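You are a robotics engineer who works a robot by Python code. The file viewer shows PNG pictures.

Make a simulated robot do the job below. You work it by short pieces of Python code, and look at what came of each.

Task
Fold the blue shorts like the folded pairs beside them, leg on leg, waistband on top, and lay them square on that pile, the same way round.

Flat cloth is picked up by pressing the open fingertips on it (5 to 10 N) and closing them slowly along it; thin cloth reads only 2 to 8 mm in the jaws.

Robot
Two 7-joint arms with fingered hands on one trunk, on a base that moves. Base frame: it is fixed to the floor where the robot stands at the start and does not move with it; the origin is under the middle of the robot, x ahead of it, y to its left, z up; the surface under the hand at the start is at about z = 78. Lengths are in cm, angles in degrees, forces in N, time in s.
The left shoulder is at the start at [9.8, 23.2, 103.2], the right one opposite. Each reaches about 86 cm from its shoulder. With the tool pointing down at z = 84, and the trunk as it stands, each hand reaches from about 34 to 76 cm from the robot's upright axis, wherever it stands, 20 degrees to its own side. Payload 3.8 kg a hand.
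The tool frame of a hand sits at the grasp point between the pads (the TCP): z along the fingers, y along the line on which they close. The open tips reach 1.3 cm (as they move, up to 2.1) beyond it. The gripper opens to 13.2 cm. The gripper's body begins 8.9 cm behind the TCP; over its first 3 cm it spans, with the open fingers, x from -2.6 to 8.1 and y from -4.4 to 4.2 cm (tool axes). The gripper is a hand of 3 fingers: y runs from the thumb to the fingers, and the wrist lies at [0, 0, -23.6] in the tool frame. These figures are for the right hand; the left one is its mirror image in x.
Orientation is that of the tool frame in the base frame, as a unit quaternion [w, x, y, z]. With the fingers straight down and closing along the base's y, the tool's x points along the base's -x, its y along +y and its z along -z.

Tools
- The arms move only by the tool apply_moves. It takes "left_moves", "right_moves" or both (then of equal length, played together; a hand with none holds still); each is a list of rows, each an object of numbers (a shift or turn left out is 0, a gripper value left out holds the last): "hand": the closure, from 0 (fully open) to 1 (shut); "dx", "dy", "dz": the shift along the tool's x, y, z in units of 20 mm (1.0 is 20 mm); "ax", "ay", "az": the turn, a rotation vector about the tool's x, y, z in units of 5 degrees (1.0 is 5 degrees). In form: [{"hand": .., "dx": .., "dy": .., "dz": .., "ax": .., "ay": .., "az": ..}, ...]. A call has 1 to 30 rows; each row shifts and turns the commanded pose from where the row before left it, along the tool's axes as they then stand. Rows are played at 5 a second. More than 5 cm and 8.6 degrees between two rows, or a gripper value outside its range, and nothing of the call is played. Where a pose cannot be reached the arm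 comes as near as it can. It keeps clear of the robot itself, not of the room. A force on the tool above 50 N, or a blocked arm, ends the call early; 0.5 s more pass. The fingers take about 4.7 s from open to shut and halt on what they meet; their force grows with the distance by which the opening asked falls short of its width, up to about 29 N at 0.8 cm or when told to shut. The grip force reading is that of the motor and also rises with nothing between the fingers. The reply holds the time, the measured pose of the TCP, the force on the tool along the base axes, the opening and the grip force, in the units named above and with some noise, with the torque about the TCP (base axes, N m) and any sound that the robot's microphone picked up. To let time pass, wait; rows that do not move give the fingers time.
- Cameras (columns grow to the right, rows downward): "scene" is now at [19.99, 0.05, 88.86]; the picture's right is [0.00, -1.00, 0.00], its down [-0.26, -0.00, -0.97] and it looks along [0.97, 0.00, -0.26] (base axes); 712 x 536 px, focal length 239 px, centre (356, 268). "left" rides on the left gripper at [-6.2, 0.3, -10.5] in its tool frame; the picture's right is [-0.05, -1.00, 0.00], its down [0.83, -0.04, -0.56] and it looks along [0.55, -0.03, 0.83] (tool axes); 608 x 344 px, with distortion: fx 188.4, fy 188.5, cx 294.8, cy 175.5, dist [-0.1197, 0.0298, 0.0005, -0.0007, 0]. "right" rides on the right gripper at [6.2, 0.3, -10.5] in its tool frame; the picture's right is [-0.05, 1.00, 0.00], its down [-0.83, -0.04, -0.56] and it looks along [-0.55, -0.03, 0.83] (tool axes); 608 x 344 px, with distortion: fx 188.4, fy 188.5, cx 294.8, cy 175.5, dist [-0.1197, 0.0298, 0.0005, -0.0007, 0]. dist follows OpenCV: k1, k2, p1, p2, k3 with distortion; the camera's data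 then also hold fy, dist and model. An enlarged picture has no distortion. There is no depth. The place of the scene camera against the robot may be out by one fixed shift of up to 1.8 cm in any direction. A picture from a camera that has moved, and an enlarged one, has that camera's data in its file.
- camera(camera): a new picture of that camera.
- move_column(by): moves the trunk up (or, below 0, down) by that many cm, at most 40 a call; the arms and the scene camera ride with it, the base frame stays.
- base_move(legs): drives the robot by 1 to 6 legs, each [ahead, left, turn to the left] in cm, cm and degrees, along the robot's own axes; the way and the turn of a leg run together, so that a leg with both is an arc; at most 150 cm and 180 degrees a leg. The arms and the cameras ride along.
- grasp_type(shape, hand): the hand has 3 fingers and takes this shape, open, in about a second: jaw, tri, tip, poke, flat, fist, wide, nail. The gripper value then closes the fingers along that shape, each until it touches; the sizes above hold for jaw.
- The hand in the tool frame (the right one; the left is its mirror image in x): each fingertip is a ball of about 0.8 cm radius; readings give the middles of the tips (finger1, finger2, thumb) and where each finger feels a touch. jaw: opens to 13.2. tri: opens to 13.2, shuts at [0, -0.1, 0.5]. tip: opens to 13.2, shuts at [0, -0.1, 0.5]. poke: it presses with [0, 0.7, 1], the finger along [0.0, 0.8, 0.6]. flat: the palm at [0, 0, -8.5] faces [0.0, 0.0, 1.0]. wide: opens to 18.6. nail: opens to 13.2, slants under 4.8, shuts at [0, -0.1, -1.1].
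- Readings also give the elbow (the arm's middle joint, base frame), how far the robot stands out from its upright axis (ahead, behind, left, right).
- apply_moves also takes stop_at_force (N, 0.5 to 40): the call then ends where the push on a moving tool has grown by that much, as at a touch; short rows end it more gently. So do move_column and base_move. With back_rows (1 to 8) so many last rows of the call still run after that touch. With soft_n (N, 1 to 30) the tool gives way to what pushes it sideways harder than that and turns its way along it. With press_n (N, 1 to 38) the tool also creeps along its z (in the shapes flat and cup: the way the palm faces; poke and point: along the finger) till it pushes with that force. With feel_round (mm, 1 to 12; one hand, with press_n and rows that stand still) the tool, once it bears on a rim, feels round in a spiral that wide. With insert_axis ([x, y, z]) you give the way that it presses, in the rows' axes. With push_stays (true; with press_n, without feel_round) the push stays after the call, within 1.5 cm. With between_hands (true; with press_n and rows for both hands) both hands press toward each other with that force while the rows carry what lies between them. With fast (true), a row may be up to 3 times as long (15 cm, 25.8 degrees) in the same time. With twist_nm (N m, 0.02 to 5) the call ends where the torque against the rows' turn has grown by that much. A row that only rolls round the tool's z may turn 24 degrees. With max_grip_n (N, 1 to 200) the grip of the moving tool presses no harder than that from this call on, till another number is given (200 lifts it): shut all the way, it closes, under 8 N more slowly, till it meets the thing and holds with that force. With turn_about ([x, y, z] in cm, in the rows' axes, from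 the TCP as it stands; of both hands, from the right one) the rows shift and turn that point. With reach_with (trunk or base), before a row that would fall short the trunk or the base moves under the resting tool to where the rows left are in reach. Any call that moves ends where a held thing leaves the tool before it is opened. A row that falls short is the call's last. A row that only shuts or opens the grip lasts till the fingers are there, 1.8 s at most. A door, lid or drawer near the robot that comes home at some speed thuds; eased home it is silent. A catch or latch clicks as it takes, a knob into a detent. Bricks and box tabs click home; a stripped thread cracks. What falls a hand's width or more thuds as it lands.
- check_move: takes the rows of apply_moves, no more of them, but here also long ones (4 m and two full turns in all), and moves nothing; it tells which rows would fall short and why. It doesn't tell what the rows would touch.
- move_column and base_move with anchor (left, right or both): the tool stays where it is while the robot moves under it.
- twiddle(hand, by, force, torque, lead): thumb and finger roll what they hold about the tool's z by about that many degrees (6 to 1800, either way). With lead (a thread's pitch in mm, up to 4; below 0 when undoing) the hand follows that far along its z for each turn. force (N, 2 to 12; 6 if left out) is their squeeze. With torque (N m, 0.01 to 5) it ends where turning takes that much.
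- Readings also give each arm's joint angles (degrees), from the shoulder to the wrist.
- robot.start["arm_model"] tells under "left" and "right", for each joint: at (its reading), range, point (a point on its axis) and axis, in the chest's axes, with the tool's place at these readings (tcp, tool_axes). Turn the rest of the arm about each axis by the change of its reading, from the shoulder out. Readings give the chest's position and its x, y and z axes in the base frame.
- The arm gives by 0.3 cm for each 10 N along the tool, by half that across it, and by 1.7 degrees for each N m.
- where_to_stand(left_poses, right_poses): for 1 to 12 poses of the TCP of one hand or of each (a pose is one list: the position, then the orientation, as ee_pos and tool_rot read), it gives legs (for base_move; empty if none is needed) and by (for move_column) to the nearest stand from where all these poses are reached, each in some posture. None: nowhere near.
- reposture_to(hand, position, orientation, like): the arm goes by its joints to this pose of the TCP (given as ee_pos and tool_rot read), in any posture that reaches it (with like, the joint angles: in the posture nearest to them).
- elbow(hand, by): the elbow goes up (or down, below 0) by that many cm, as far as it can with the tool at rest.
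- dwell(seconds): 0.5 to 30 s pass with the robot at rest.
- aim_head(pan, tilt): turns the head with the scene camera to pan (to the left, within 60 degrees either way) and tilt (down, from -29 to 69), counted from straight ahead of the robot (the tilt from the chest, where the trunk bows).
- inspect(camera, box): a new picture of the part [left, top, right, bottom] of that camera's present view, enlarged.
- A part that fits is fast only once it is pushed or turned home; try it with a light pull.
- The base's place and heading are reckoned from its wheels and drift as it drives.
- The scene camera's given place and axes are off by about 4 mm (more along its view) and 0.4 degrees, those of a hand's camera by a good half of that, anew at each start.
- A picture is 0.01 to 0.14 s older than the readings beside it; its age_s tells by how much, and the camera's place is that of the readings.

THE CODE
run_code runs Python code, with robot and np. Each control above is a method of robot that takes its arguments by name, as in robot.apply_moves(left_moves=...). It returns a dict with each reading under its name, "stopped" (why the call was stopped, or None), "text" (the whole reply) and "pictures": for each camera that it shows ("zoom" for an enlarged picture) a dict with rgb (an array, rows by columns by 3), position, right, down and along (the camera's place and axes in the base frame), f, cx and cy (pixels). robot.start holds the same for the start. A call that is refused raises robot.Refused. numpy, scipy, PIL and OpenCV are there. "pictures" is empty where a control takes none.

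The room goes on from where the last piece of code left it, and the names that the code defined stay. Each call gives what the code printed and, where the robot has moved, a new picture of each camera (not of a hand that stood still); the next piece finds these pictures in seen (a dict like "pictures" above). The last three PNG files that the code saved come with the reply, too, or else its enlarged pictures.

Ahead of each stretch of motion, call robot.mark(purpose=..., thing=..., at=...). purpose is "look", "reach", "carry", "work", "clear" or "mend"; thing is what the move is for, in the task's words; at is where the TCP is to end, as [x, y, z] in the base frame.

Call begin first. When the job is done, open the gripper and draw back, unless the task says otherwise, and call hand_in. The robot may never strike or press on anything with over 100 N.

Request:
begin()

```text
The code runs in /workdir/runs/start0.
time_s: 0.0
left_ee_pos: [47.23, 14.0, 98.16]
left_tool_rot: [0.0, -0.002, 1.0, 0.003]
left_contact_force: [0.0, 0.0, 0.0]
left_torque: [0.0, 0.0, 0.0]
left_width: 13.19
left_finger_force: 0.0
left_shape: jaw
left_fingertips: [[-1.27, 7.4, 0.48], [1.16, 7.4, 0.5], [-0.01, -7.5, 0.42]]
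left_joint angles: [142.1, 68.4, -81.6, 104.2, -63.5, 97.3, -21.7]
left_elbow: [33.79, 40.1, 116.81]
right_ee_pos: [52.56, -30.08, 101.15]
right_tool_rot: [0.0, -0.003, 1.0, 0.0]
right_contact_force: [0.0, 0.0, 0.0]
right_torque: [0.0, 0.0, 0.0]
right_width: 13.19
right_finger_force: 0.0
right_shape: jaw
right_fingertips: [[1.19, 7.41, 0.54], [-1.18, 7.28, 0.46], [0.04, -7.54, 0.46]]
right_joint angles: [153.4, 81.9, -101.7, 89.1, -63.6, 100.0, 126.8]
right_elbow: [27.8, -45.49, 118.31]
trunk travel left (down, up): [-31.9, 16.2]
robot x, y, heading: [0.03, -0.16, -0.1]
stands out: [58.0, 28.0, 47.0, 53.0]
chest position: [5.2, 0.02, 101.97]
chest axes: [[0.8543, 0.0, -0.5198], [0.0, 1.0, 0.0], [0.5198, 0.0, 0.8543]]
head pan, tilt: [0.3, 15.2]
at 0 s; pictures: scene, right, left
```

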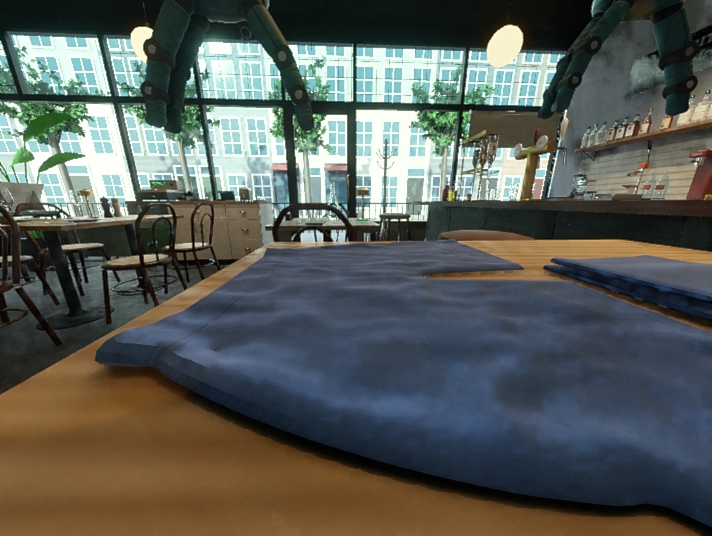

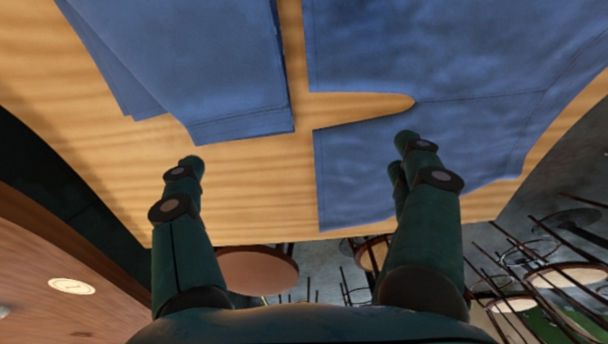

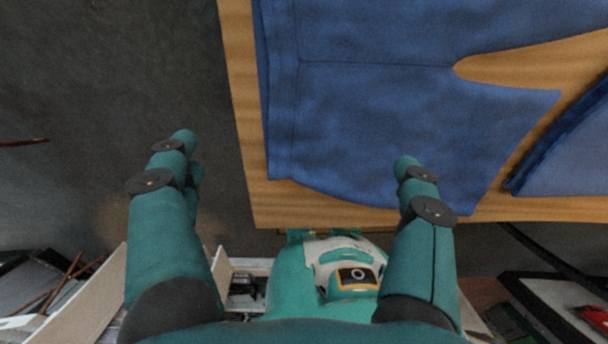

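```python
import json, cv2
from PIL import Image
s=robot.start
print([k for k in s.keys()])
for k,v in s['pictures'].items():
    print(k,{a:(b if a!='rgb' else b.shape) for a,b in v.items()})
print(json.dumps(s['arm_model'],default=str))
for k in ['left','right','scene']:
    im=s['pictures'][k]['rgb']
    Image.fromarray(im).resize((im.shape[1]*2,im.shape[0]*2),Image.LANCZOS).save(f's_{k}.png')
```

```text
['stopped', 'text', 'time_s', 'left_ee_pos', 'left_tool_rot', 'left_contact_force', 'left_torque', 'left_width', 'left_finger_force', 'left_shape', 'left_fingertips', 'left_joint angles', 'left_elbow', 'right_ee_pos', 'right_tool_rot', 'right_contact_force', 'right_torque', 'right_width', 'right_finger_force', 'right_shape', 'right_fingertips', 'right_joint angles', 'right_elbow', 'trunk travel left (down, up)', 'robot x, y, heading', 'stands out', 'chest position', 'chest axes', 'head pan, tilt', 'pictures', 'arm_model']
scene {'position': array([1.999e+01, 5.000e-02, 8.886e+01]), 'right': array([ 0.0044, -1.    ,  0.    ]), 'down': array([-0.2614, -0.0012, -0.9652]), 'along': array([ 0.9652,  0.0043, -0.2614]), 'f': 238.6, 'cx': 356.0, 'cy': 268.0, 'age_s': 0.033, 'rgb': (536, 712, 3)}
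right {'position': array([ 46.4 , -29.85, 111.54]), 'right': array([ 4.65e-02,  9.99e-01, -2.00e-04]), 'down': array([ 0.8307, -0.0385,  0.5554]), 'along': array([ 0.5548, -0.026 , -0.8316]), 'f': 188.4, 'cx': 294.8, 'cy': 175.5, 'fy': 188.5, 'dist': array([-0.1197,  0.0298,  0.0005, -0.0007,  0.    ]), 'model': 'radial', 'age_s': 0.049, 'rgb': (344, 608, 3)}
left {'position': array([ 53.51,  14.22, 108.69]), 'right': array([ 0.0545, -0.9985, -0.0056]), 'down': array([-0.8302, -0.0485,  0.5553]), 'along': array([-0.5547, -0.0257, -0.8316]), 'f': 188.4, 'cx': 294.8, 'cy': 175.5, 'fy': 188.5, 'dist': array([-0.1197,  0.0298,  0.0005, -0.0007,  0.    ]), 'model': 'radial', 'age_s': 0.045, 'rgb': (344, 608, 3)}
{"left": {"at": [142.11, 68.39, -81.57, 104.18, -63.54, 97.31, -21.75], "range": [[-66.0, 170.0], [-23.0, 147.0], [-147.0, 147.0], [2.0, 144.0], [-164.0, 164.0], [-115.0, 115.0], [-172.0, 172.0]], "point": [[2.0, 17.39, 0.0], [3.25, 23.21, 3.49], [6.98, 29.0, 10.28], [16.72, 40.14, 27.58], [20.49, 32.51, 32.77], [25.6, 13.87, 38.79], [28.46, 13.9, 34.09]], "axis": [[0.0, -0.9553, -0.2955], [-0.7892, -0.1815, 0.5867], [-0.3848, -0.5984, -0.7028], [0.8509, 0.0651, -0.5213], [-0.2525, 0.9208, -0.2972], [0.7916, 0.3733, 0.4839], [-0.5198, -0.005, 0.8543]], "slides": [false, false, false, false, false, false, false], "tcp": [37.88, 13.99, 18.6], "tool_axes": [[-0.8543, -0.003, -0.5199], [-0.0052, 1.0, 0.0027], [0.5198, 0.005, -0.8543]]}, "right": {"at": [153.42, 81.85, -101.67, 89.07, -63.63, 99.99, 126.85], "range": [[-66.0, 170.0], [-23.0, 147.0], [-147.0, 147.0], [2.0, 144.0], [-164.0, 164.0], [-115.0, 115.0], [-172.0, 172.0]], "point": [[2.0, -17.39, 0.0], [2.91, -23.15, 3.69], [4.77, -30.41, 9.81], [10.79, -45.54, 25.7], [16.86, -42.12, 32.84], [28.59, -30.08, 44.1],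 [31.45, -30.08, 39.4]], "axis": [[0.0, -0.9553, 0.2955], [0.8943, -0.1322, -0.4275], [0.1915, -0.7504, 0.6327], [-0.794, 0.2605, 0.5493], [0.58, 0.5953, 0.556], [-0.5159, 0.7967, -0.3149], [0.5202, -0.0006, -0.854]], "slides": [false, false, false, false, false, false, false], "tcp": [40.89, -30.09, 23.91], "tool_axes": [[-0.854, -0.0058, -0.5202], [-0.0046, 1.0, -0.0036], [0.5202, -0.0006, -0.854]]}}
at 0 s; pictures: s_left.png, s_right.png, s_scene.png
```

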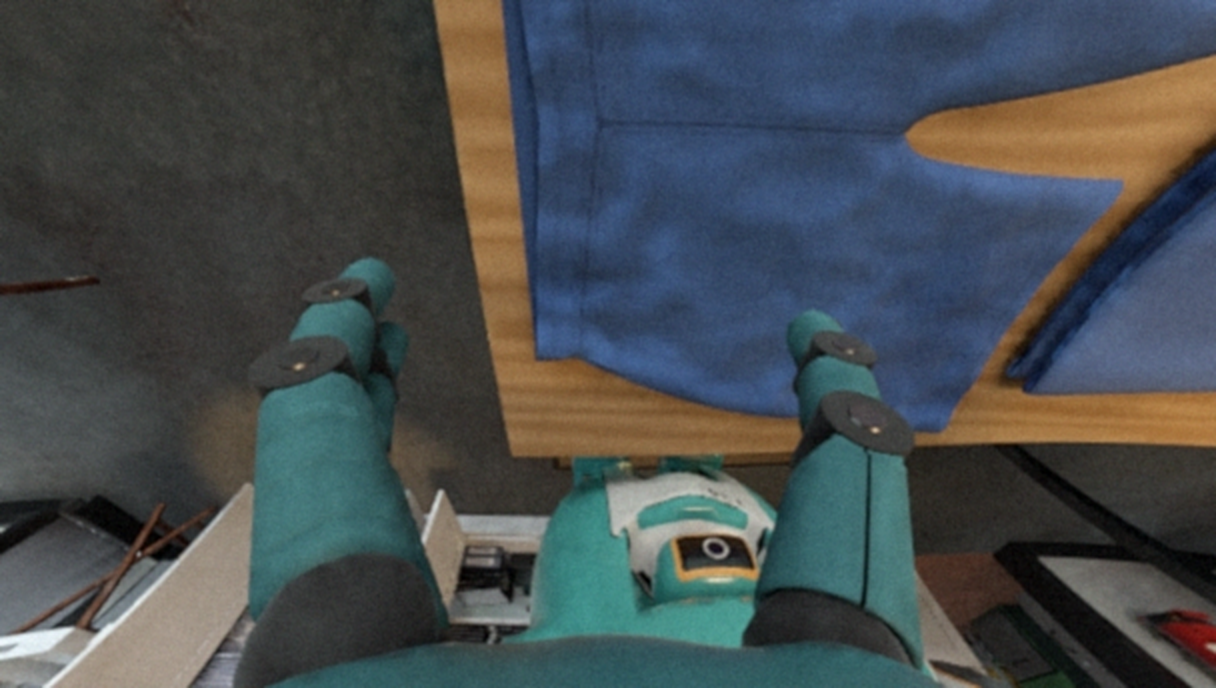

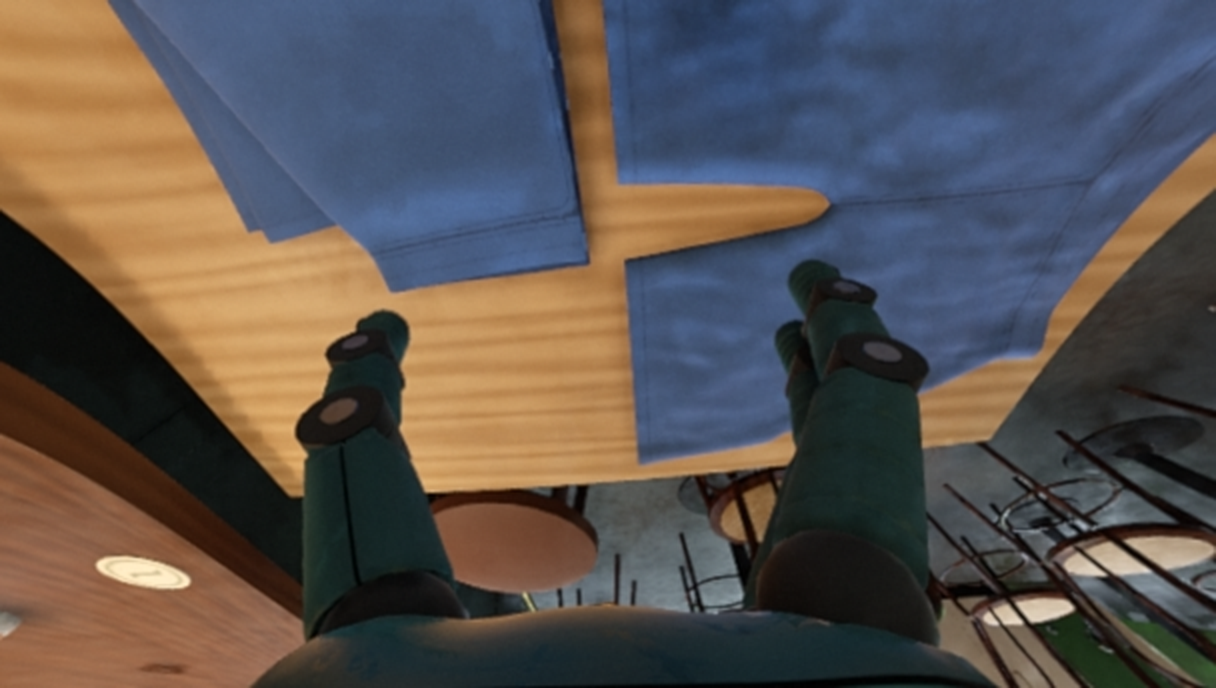

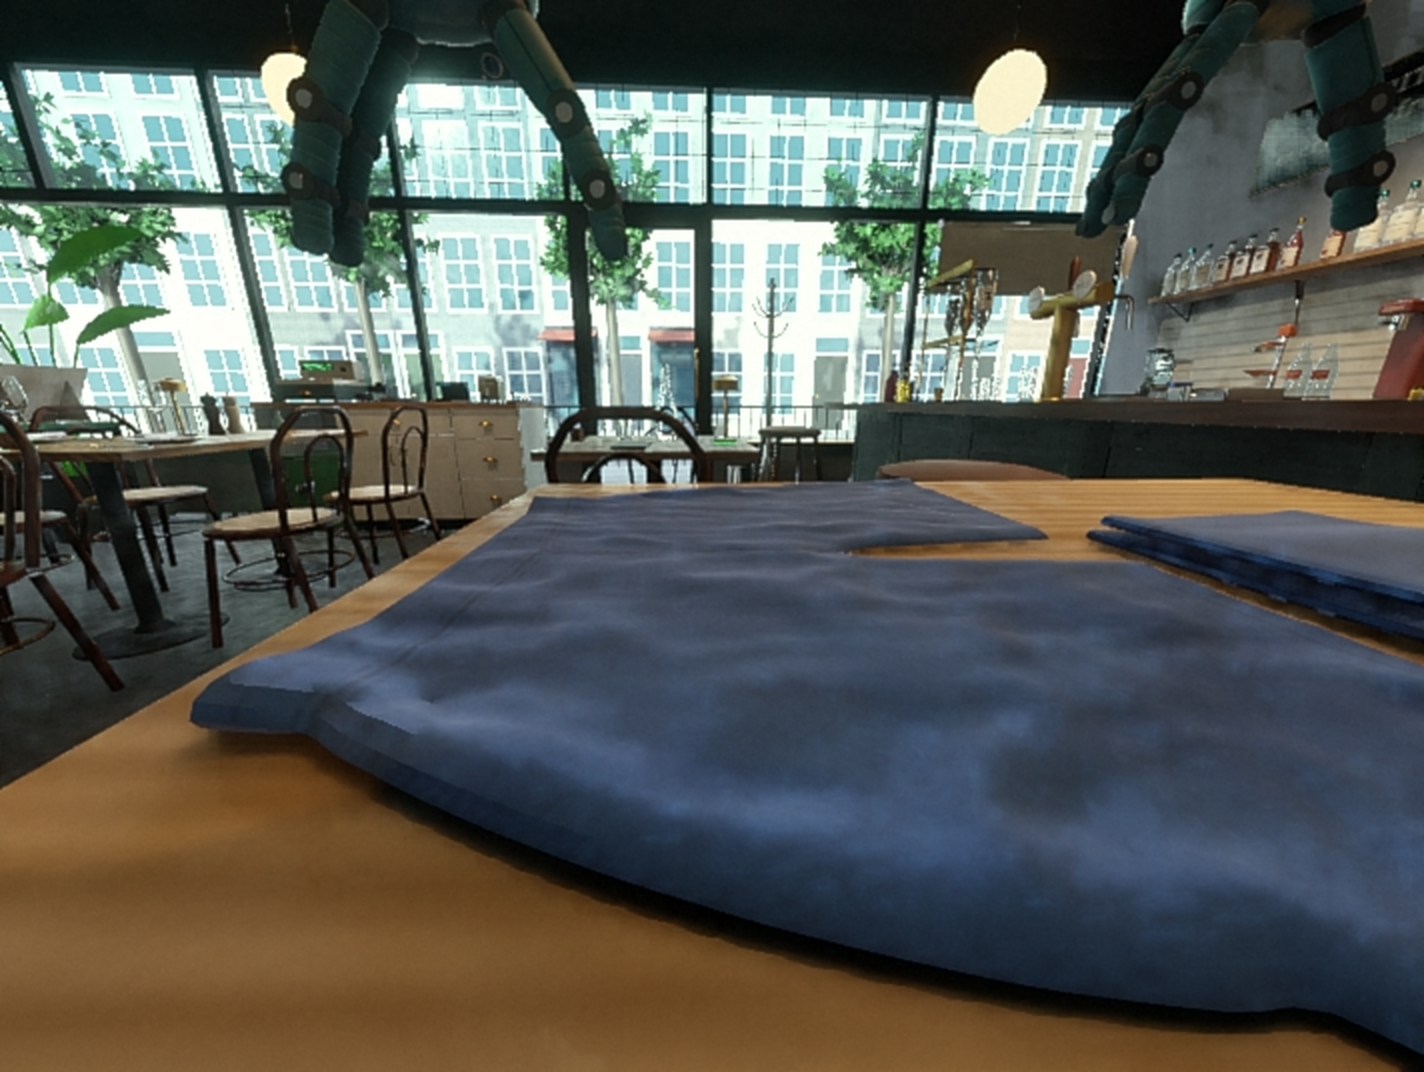

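```python
from scipy.spatial.transform import Rotation as R
from PIL import ImageDraw
def proj(p,P):
    P=np.asarray(P,float); d=P-np.array(p['position'])
    X=d@np.array(p['right']);Y=d@np.array(p['down']);Z=d@np.array(p['along'])
    Zs=np.where(Z>1e-3,Z,np.nan)
    x=X/Zs;y=Y/Zs
    if p.get('dist') is not None:
        k1,k2,p1,p2,k3=p['dist']; r2=x*x+y*y
        f=1+k1*r2+k2*r2*r2+k3*r2**3
        xd=x*f+2*p1*x*y+p2*(r2+2*x*x); yd=y*f+p1*(r2+2*y*y)+2*p2*x*y
        x,y=xd,yd
    return np.stack([p['cx']+p['f']*x,p['cy']+p.get('fy',p['f'])*y],-1)
def ray(p,u,v):
    x=(u-p['cx'])/p['f'];y=(v-p['cy'])/p.get('fy',p['f'])
    if p.get('dist') is not None:
        k1,k2,p1,p2,k3=p['dist']; x0,y0=x,y
        for i in range(100):
            r2=x*x+y*y;f=1+k1*r2+k2*r2*r2+k3*r2**3
            x=(x0-(2*p1*x*y+p2*(r2+2*x*x)))/f; y=(y0-(p1*(r2+2*y*y)+2*p2*x*y))/f
    d=x*np.array(p['right'])+y*np.array(p['down'])+np.array(p['along'])
    return d/np.linalg.norm(d)
def hit(p,u,v,z=78):
    d=ray(p,u,v);o=np.array(p['position']);return o+d*(z-o[2])/d[2]
def ortho(p,z=78,xr=(15,105),yr=(-70,35),sc=10,grid=True,name=None):
    xs=np.arange(xr[1],xr[0],-1/sc);ys=np.arange(yr[1],yr[0],-1/sc)
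    X,Y=np.meshgrid(xs,ys,indexing='ij')
    uv=proj(p,np.stack([X,Y,np.full_like(X,z)],-1))
    uv=np.nan_to_num(uv,nan=-100).astype(np.float32)
    im=cv2.remap(np.ascontiguousarray(p['rgb']),uv[...,0],uv[...,1],cv2.INTER_CUBIC)
    if grid:
        I=Image.fromarray(im);d=ImageDraw.Draw(I,'RGBA')
        for x in range(int(np.ceil(xr[0]/5))*5,int(xr[1])+1,5):
            r=(xr[1]-x)*sc;d.line([(0,r),(I.width,r)],fill=(255,255,255,90 if x%10==0 else 35));d.text((2,r),str(x),fill=(255,255,0))
        for y in range(int(np.ceil(yr[0]/5))*5,int(yr[1])+1,5):
            c=(yr[1]-y)*sc;d.line([(c,0),(c,I.height)],fill=(255,255,255,90 if y%10==0 else 35));d.text((c,2),str(y),fill=(255,255,0))
        im=np.array(I)
    if name: Image.fromarray(im).save(name)
    return im
for k in ['left','right','scene']:
    ortho(s['pictures'][k],name=f'o_{k}.png')
```

```text
at 0 s; pictures: o_left.png, o_right.png, o_scene.png
```

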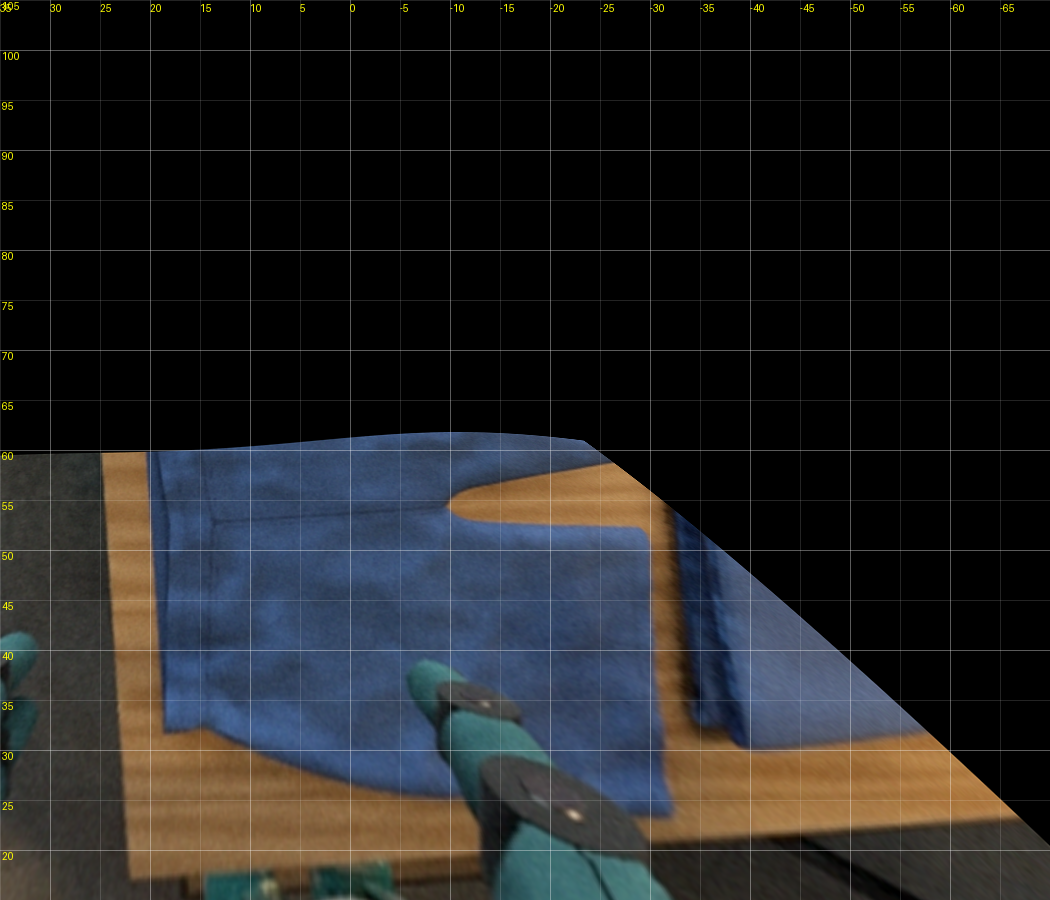

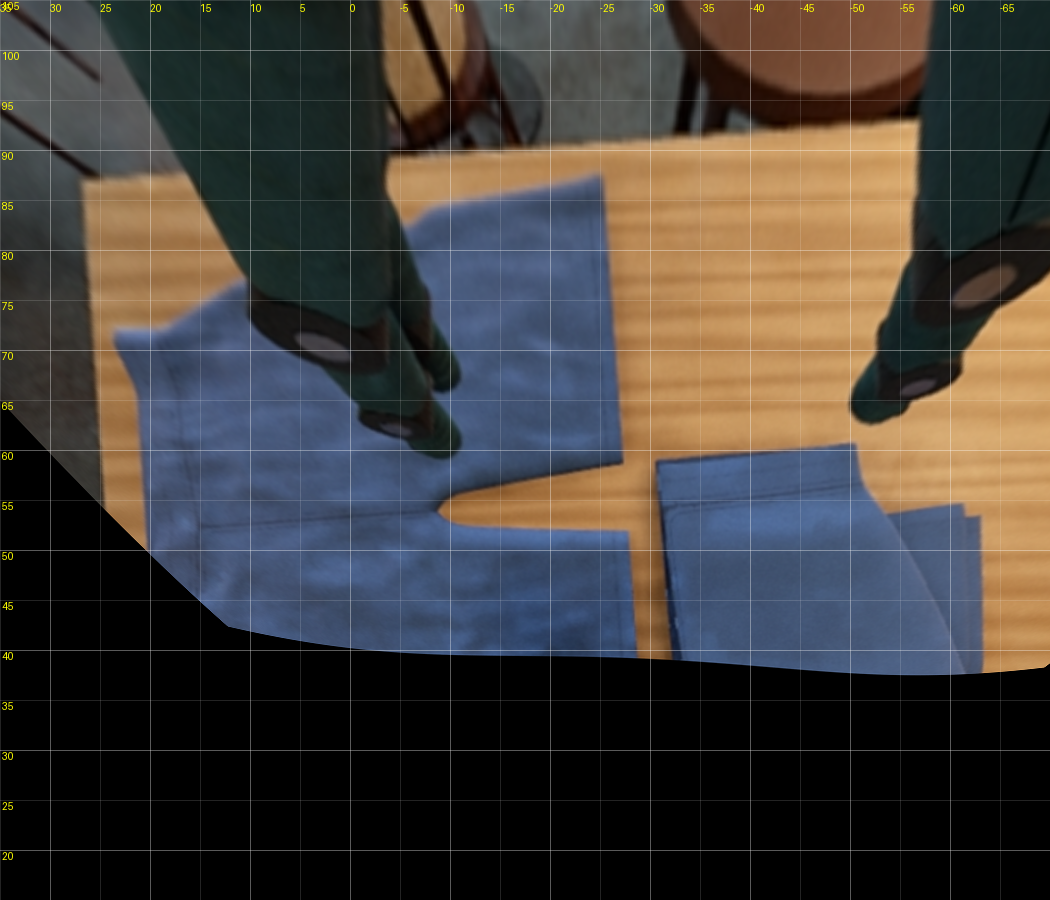

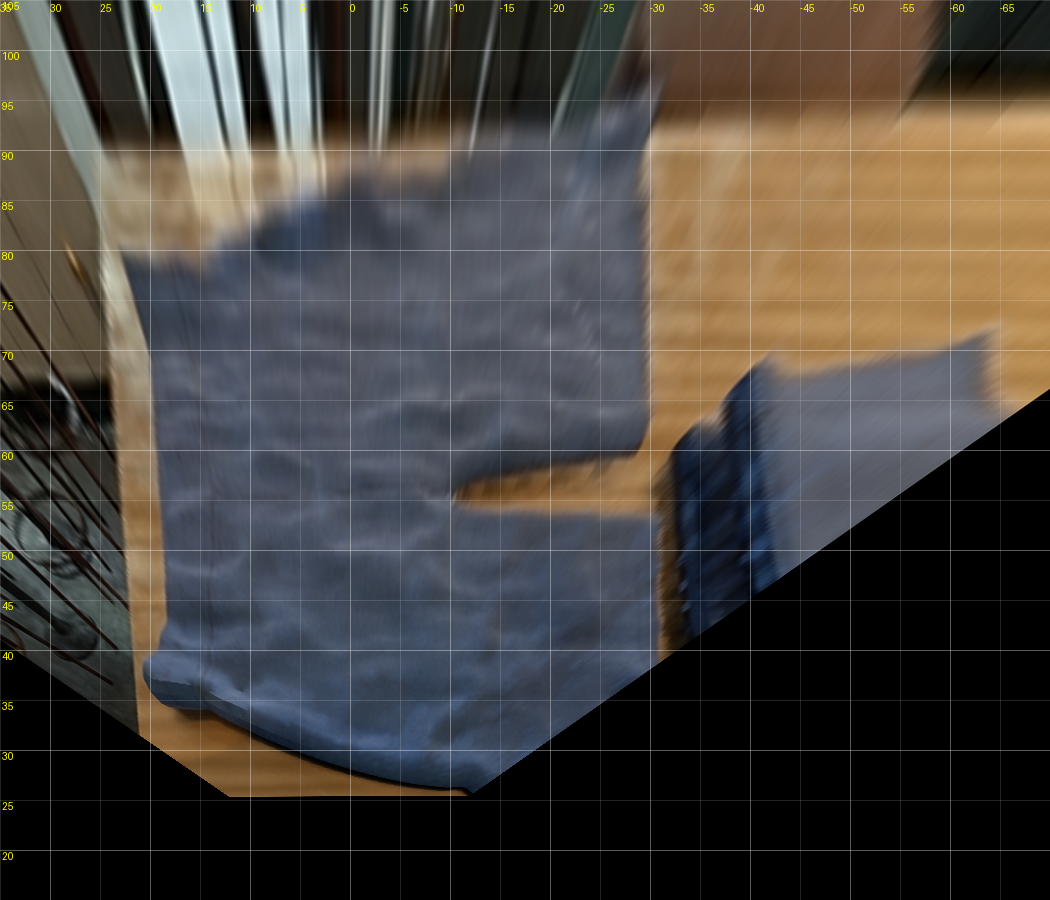

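```python
z1=robot.inspect(camera='right',box=[40,0,320,160])['pictures']['zoom']
z2=robot.inspect(camera='left',box=[470,40,608,220])['pictures']['zoom']
z3=robot.inspect(camera='scene',box=[520,230,712,350])['pictures']['zoom']
for i,z in enumerate([z1,z2,z3]):
    print(z['rgb'].shape); Image.fromarray(z['rgb']).save(f'z{i}.png')
```

```text
(346, 608, 3)
(346, 608, 3)
(536, 712, 3)
at 0 s; pictures: z0.png, z1.png, z2.png
```

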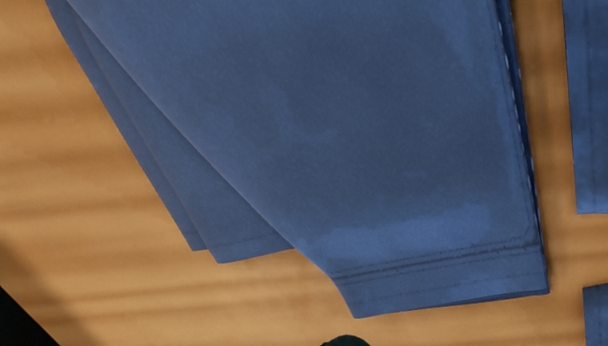

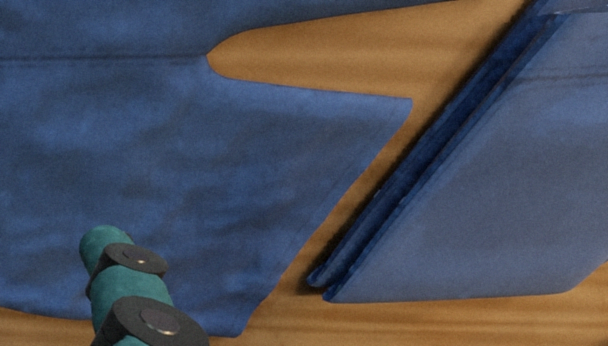

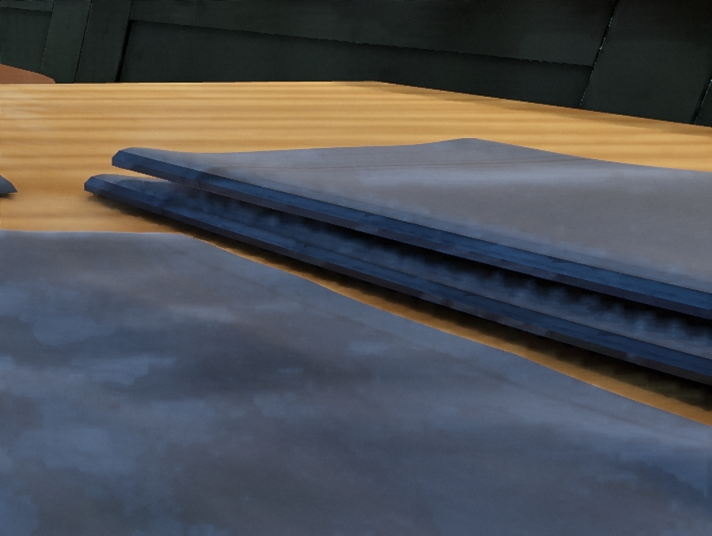

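```python
robot.mark(purpose='look',thing='pile of folded shorts',at=[52.56,-30.08,101.15])
r=robot.aim_head(pan=-45,tilt=22)
print(r['text'])
pS=r['pictures']['scene']
print({a:b for a,b in pS.items() if a!='rgb'})
z=robot.inspect(camera='scene',box=[250,170,570,330])['pictures']['zoom']
Image.fromarray(z['rgb']).save('z0.png'); zS=z
z=robot.inspect(camera='left',box=[240,200,420,330])['pictures']['zoom']
Image.fromarray(z['rgb']).save('z1.png')
```

```text
time_s: 1.5
left_ee_pos: [47.23, 14.0, 98.16]
left_tool_rot: [0.0, -0.002, 1.0, 0.003]
left_contact_force: [-0.1, -0.1, 0.0]
left_torque: [0.02, -0.02, 0.0]
left_width: 13.19
left_finger_force: 0.0
left_shape: jaw
left_fingertips: [[-1.27, 7.4, 0.48], [1.16, 7.4, 0.5], [-0.01, -7.5, 0.42]]
left_joint angles: [142.1, 68.4, -81.6, 104.2, -63.5, 97.3, -21.7]
left_elbow: [33.79, 40.1, 116.81]
right_ee_pos: [52.56, -30.08, 101.15]
right_tool_rot: [0.0, -0.003, 1.0, 0.0]
right_contact_force: [0.1, 0.1, 0.0]
right_torque: [-0.01, 0.02, 0.0]
right_width: 13.19
right_finger_force: 0.1
right_shape: jaw
right_fingertips: [[1.19, 7.41, 0.54], [-1.18, 7.28, 0.46], [0.04, -7.54, 0.46]]
right_joint angles: [153.4, 81.9, -101.7, 89.1, -63.6, 100.0, 126.9]
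right_elbow: [27.8, -45.49, 118.31]
trunk travel left (down, up): [-31.9, 16.2]
robot x, y, heading: [0.03, -0.16, -0.1]
stands out: [58.0, 28.0, 47.0, 53.0]
chest position: [5.2, 0.02, 101.97]
chest axes: [[0.8543, 0.0, -0.5198], [0.0, 1.0, 0.0], [0.5198, 0.0, 0.8543]]
head pan, tilt: [-40.2, 21.9]
cut short: leg 1
Traceback (most recent call last):
  File "code4", line 5, in <module>
    pS=r['pictures']['scene']
       ~~~~~~~~~~~~~^^^^^^^^^
KeyError: 'scene'
at 1 s; pictures: scene
```

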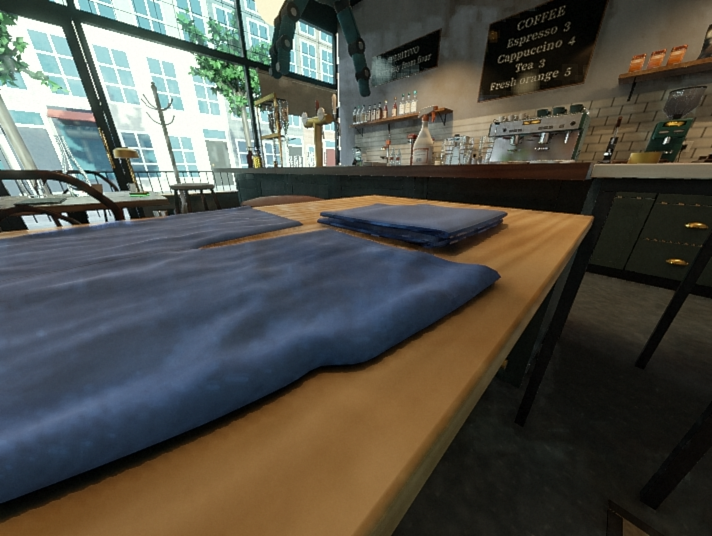

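```python
print(seen.keys())
pS=seen['scene']
print({a:b for a,b in pS.items() if a!='rgb'})
z=robot.inspect(camera='scene',box=[305,170,525,290])['pictures']['zoom']
Image.fromarray(z['rgb']).resize((1424,int(z['rgb'].shape[0]*2)),Image.LANCZOS).save('z0.png'); zS=z
z=robot.inspect(camera='left',box=[220,200,450,330])['pictures']['zoom']
Image.fromarray(z['rgb']).resize((1216,int(z['rgb'].shape[0]*2)),Image.LANCZOS).save('z1.png')
z=robot.inspect(camera='left',box=[230,0,400,200])['pictures']['zoom']
Image.fromarray(z['rgb']).resize((1216,int(z['rgb'].shape[0]*2)),Image.LANCZOS).save('z2.png')
```

```text
dict_keys(['scene', 'right', 'left'])
{'position': array([17.25, -7.14, 87.54]), 'right': array([-0.6453, -0.7639,  0.    ]), 'down': array([-0.2851,  0.2409, -0.9277]), 'along': array([ 0.7087, -0.5987, -0.3732]), 'f': 238.6, 'cx': 356.0, 'cy': 268.0, 'age_s': 0.038}
at 1 s; pictures: z0.png, z1.png, z2.png
```

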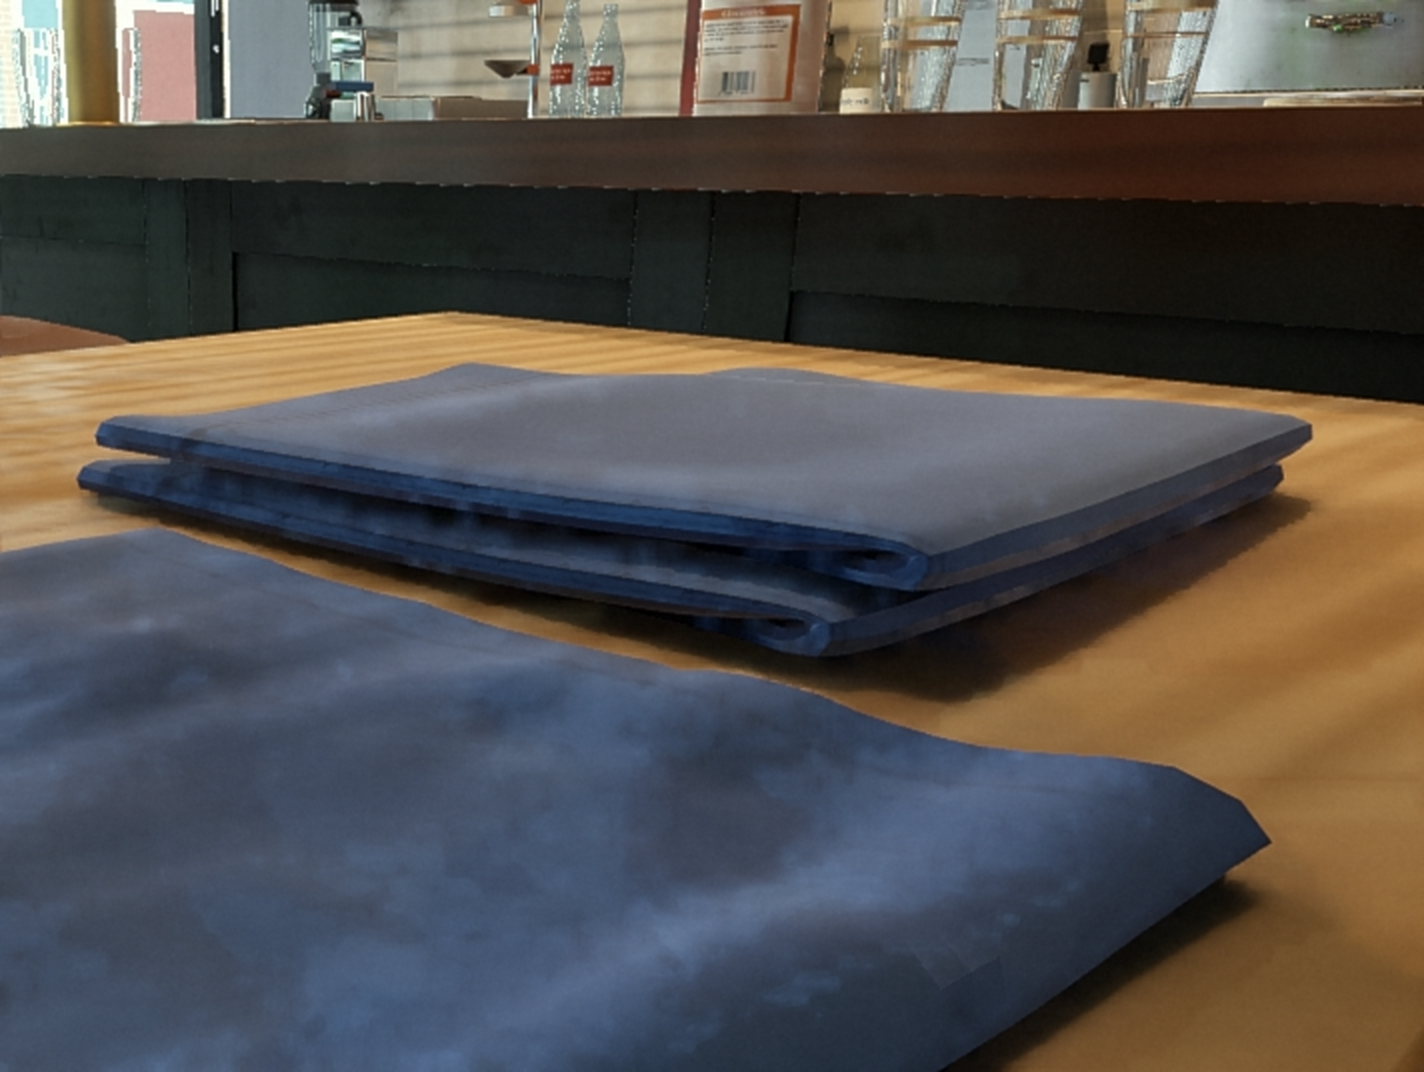

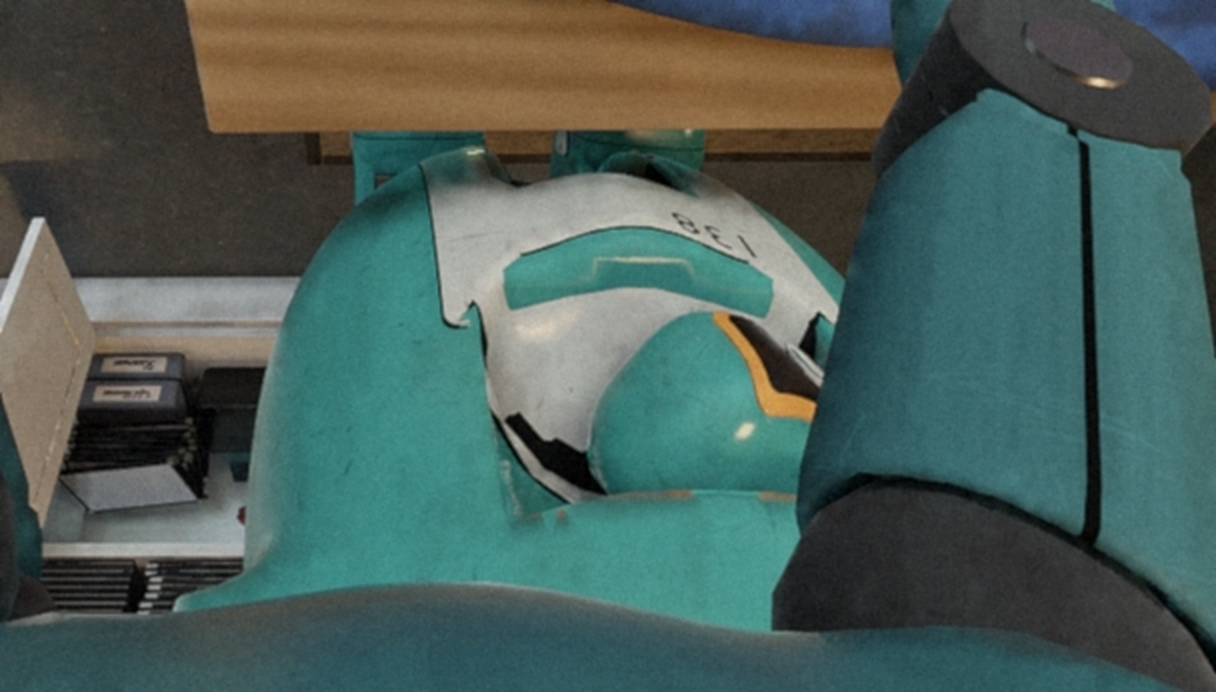

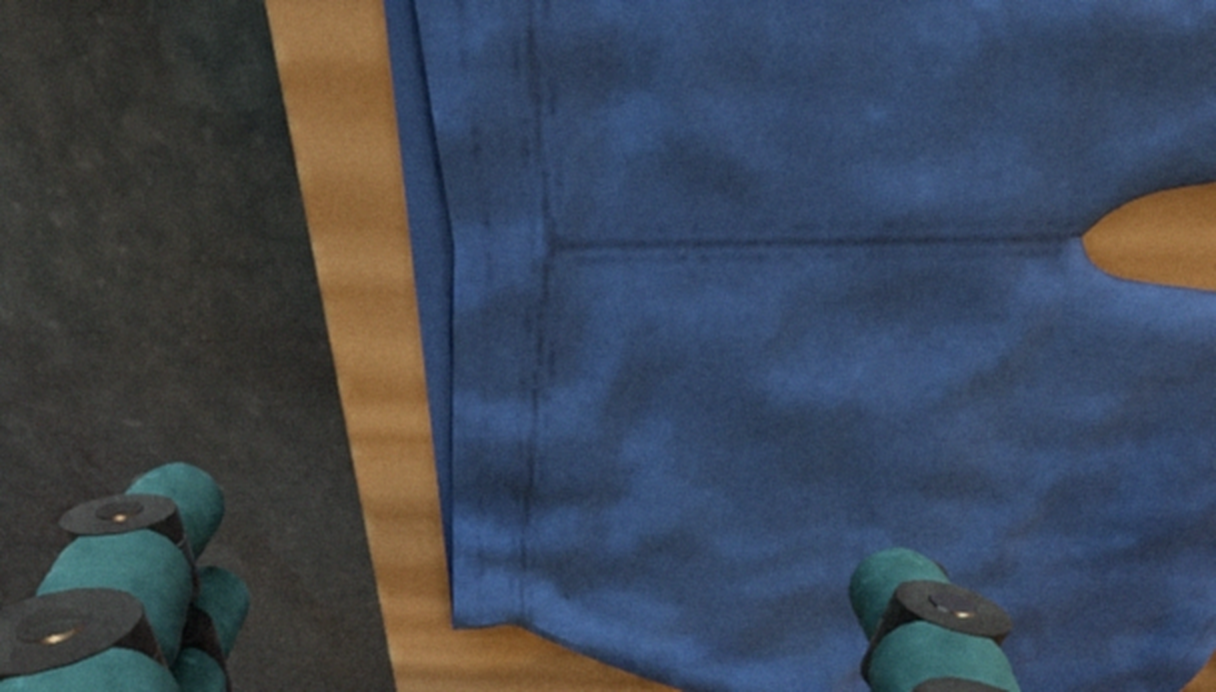

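```python
def tri(obs):
    A=np.zeros((3,3));b=np.zeros(3)
    for p,u,v in obs:
        d=ray(p,u,v);M=np.eye(3)-np.outer(d,d);A+=M;b+=M@np.array(p['position'])
    X=np.linalg.solve(A,b)
    res=[round(float(np.linalg.norm(np.cross(X-np.array(p['position']),ray(p,u,v)))),2) for p,u,v in obs]
    return X.round(2),res
np.set_printoptions(suppress=True,precision=2)
L=s['pictures']['left'];Rr=s['pictures']['right'];S0=s['pictures']['scene']
print('crotch',tri([(L,452.5,67.5),(Rr,415,102)]))
print('seamx',tri([(L,300,61.5),(Rr,545,90.5)]))
print('near inner hem',tri([(L,561,90.5),(Rr,309,91.5)]))
# table top from edges
print('table NL',hit(L,256,228),'FL',hit(Rr,494,220.5),'FR',hit(Rr,144,248))
print('far hem outer',hit(Rr,319.5,231.5,78.7),'far hem inner',hit(Rr,312.5,130,78.5),'far waist',hit(Rr,519,178,79))
print('near waist',hit(L,268.5,179.5,78.7),'near hem outer',hit(L,473,215.5,78.7))
print('pile far-left top',tri([(Rr,294.5,130),(zS,50,212)]))
print('pile far-right top',tri([(Rr,196,145.5),(zS,232,182)]))
print('pile near-left top',tri([(L,513,195),(zS,464,281)]))
for zz in (80.5,81,81.5):
    print(zz,hit(Rr,294.5,130,zz),hit(Rr,196,145.5,zz),hit(Rr,135,121,zz),hit(L,513,195,zz),hit(zS,655,213,zz))
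ortho(pS,z=78,name='o_scene.png',yr=(-100,5))
ortho(Rr,z=79,name='o_right.png',xr=(35,95),yr=(-40,30),sc=16)
```

```text
crotch (array([54.02, -9.11, 78.73]), [0.23, 0.23])
seamx (array([52.52, 13.66, 79.03]), [0.29, 0.29])
near inner hem (array([ 52.01, -27.8 ,  78.84]), [0.22, 0.22])
table NL [17.04 21.92 78.  ] FL [87.35 26.98 78.  ] FR [ 94.76 -81.13  78.  ]
far hem outer [ 86.47 -25.15  78.7 ] far hem inner [ 58.6  -27.18  78.5 ] far waist [71.26 22.58 79.  ]
near waist [32.27 18.36 78.7 ] near hem outer [ 24.13 -31.92  78.7 ]
pile far-left top (array([ 57.25, -31.07,  80.5 ]), [0.78, 0.78])
pile far-right top (array([ 59.44, -48.98,  80.48]), [0.26, 0.26])
pile near-left top (array([ 32.28, -35.11,  80.3 ]), [0.02, 0.02])
80.5 [ 57.73 -30.43  80.5 ] [ 59.59 -48.75  80.5 ] [ 54.05 -58.83  80.5 ] [ 32.4  -34.81  80.5 ] [ 33.38 -57.45  80.5 ]
81 [ 57.54 -30.42  81.  ] [ 59.38 -48.45  81.  ] [ 53.93 -58.36  81.  ] [ 32.78 -33.94  81.  ] [ 32.23 -53.88  81.  ]
81.5 [ 57.36 -30.42  81.5 ] [ 59.17 -48.15  81.5 ] [ 53.8 -57.9  81.5] [ 33.15 -33.08  81.5 ] [ 31.09 -50.31  81.5 ]
at 1 s; pictures: o_scene.png, o_right.png
```

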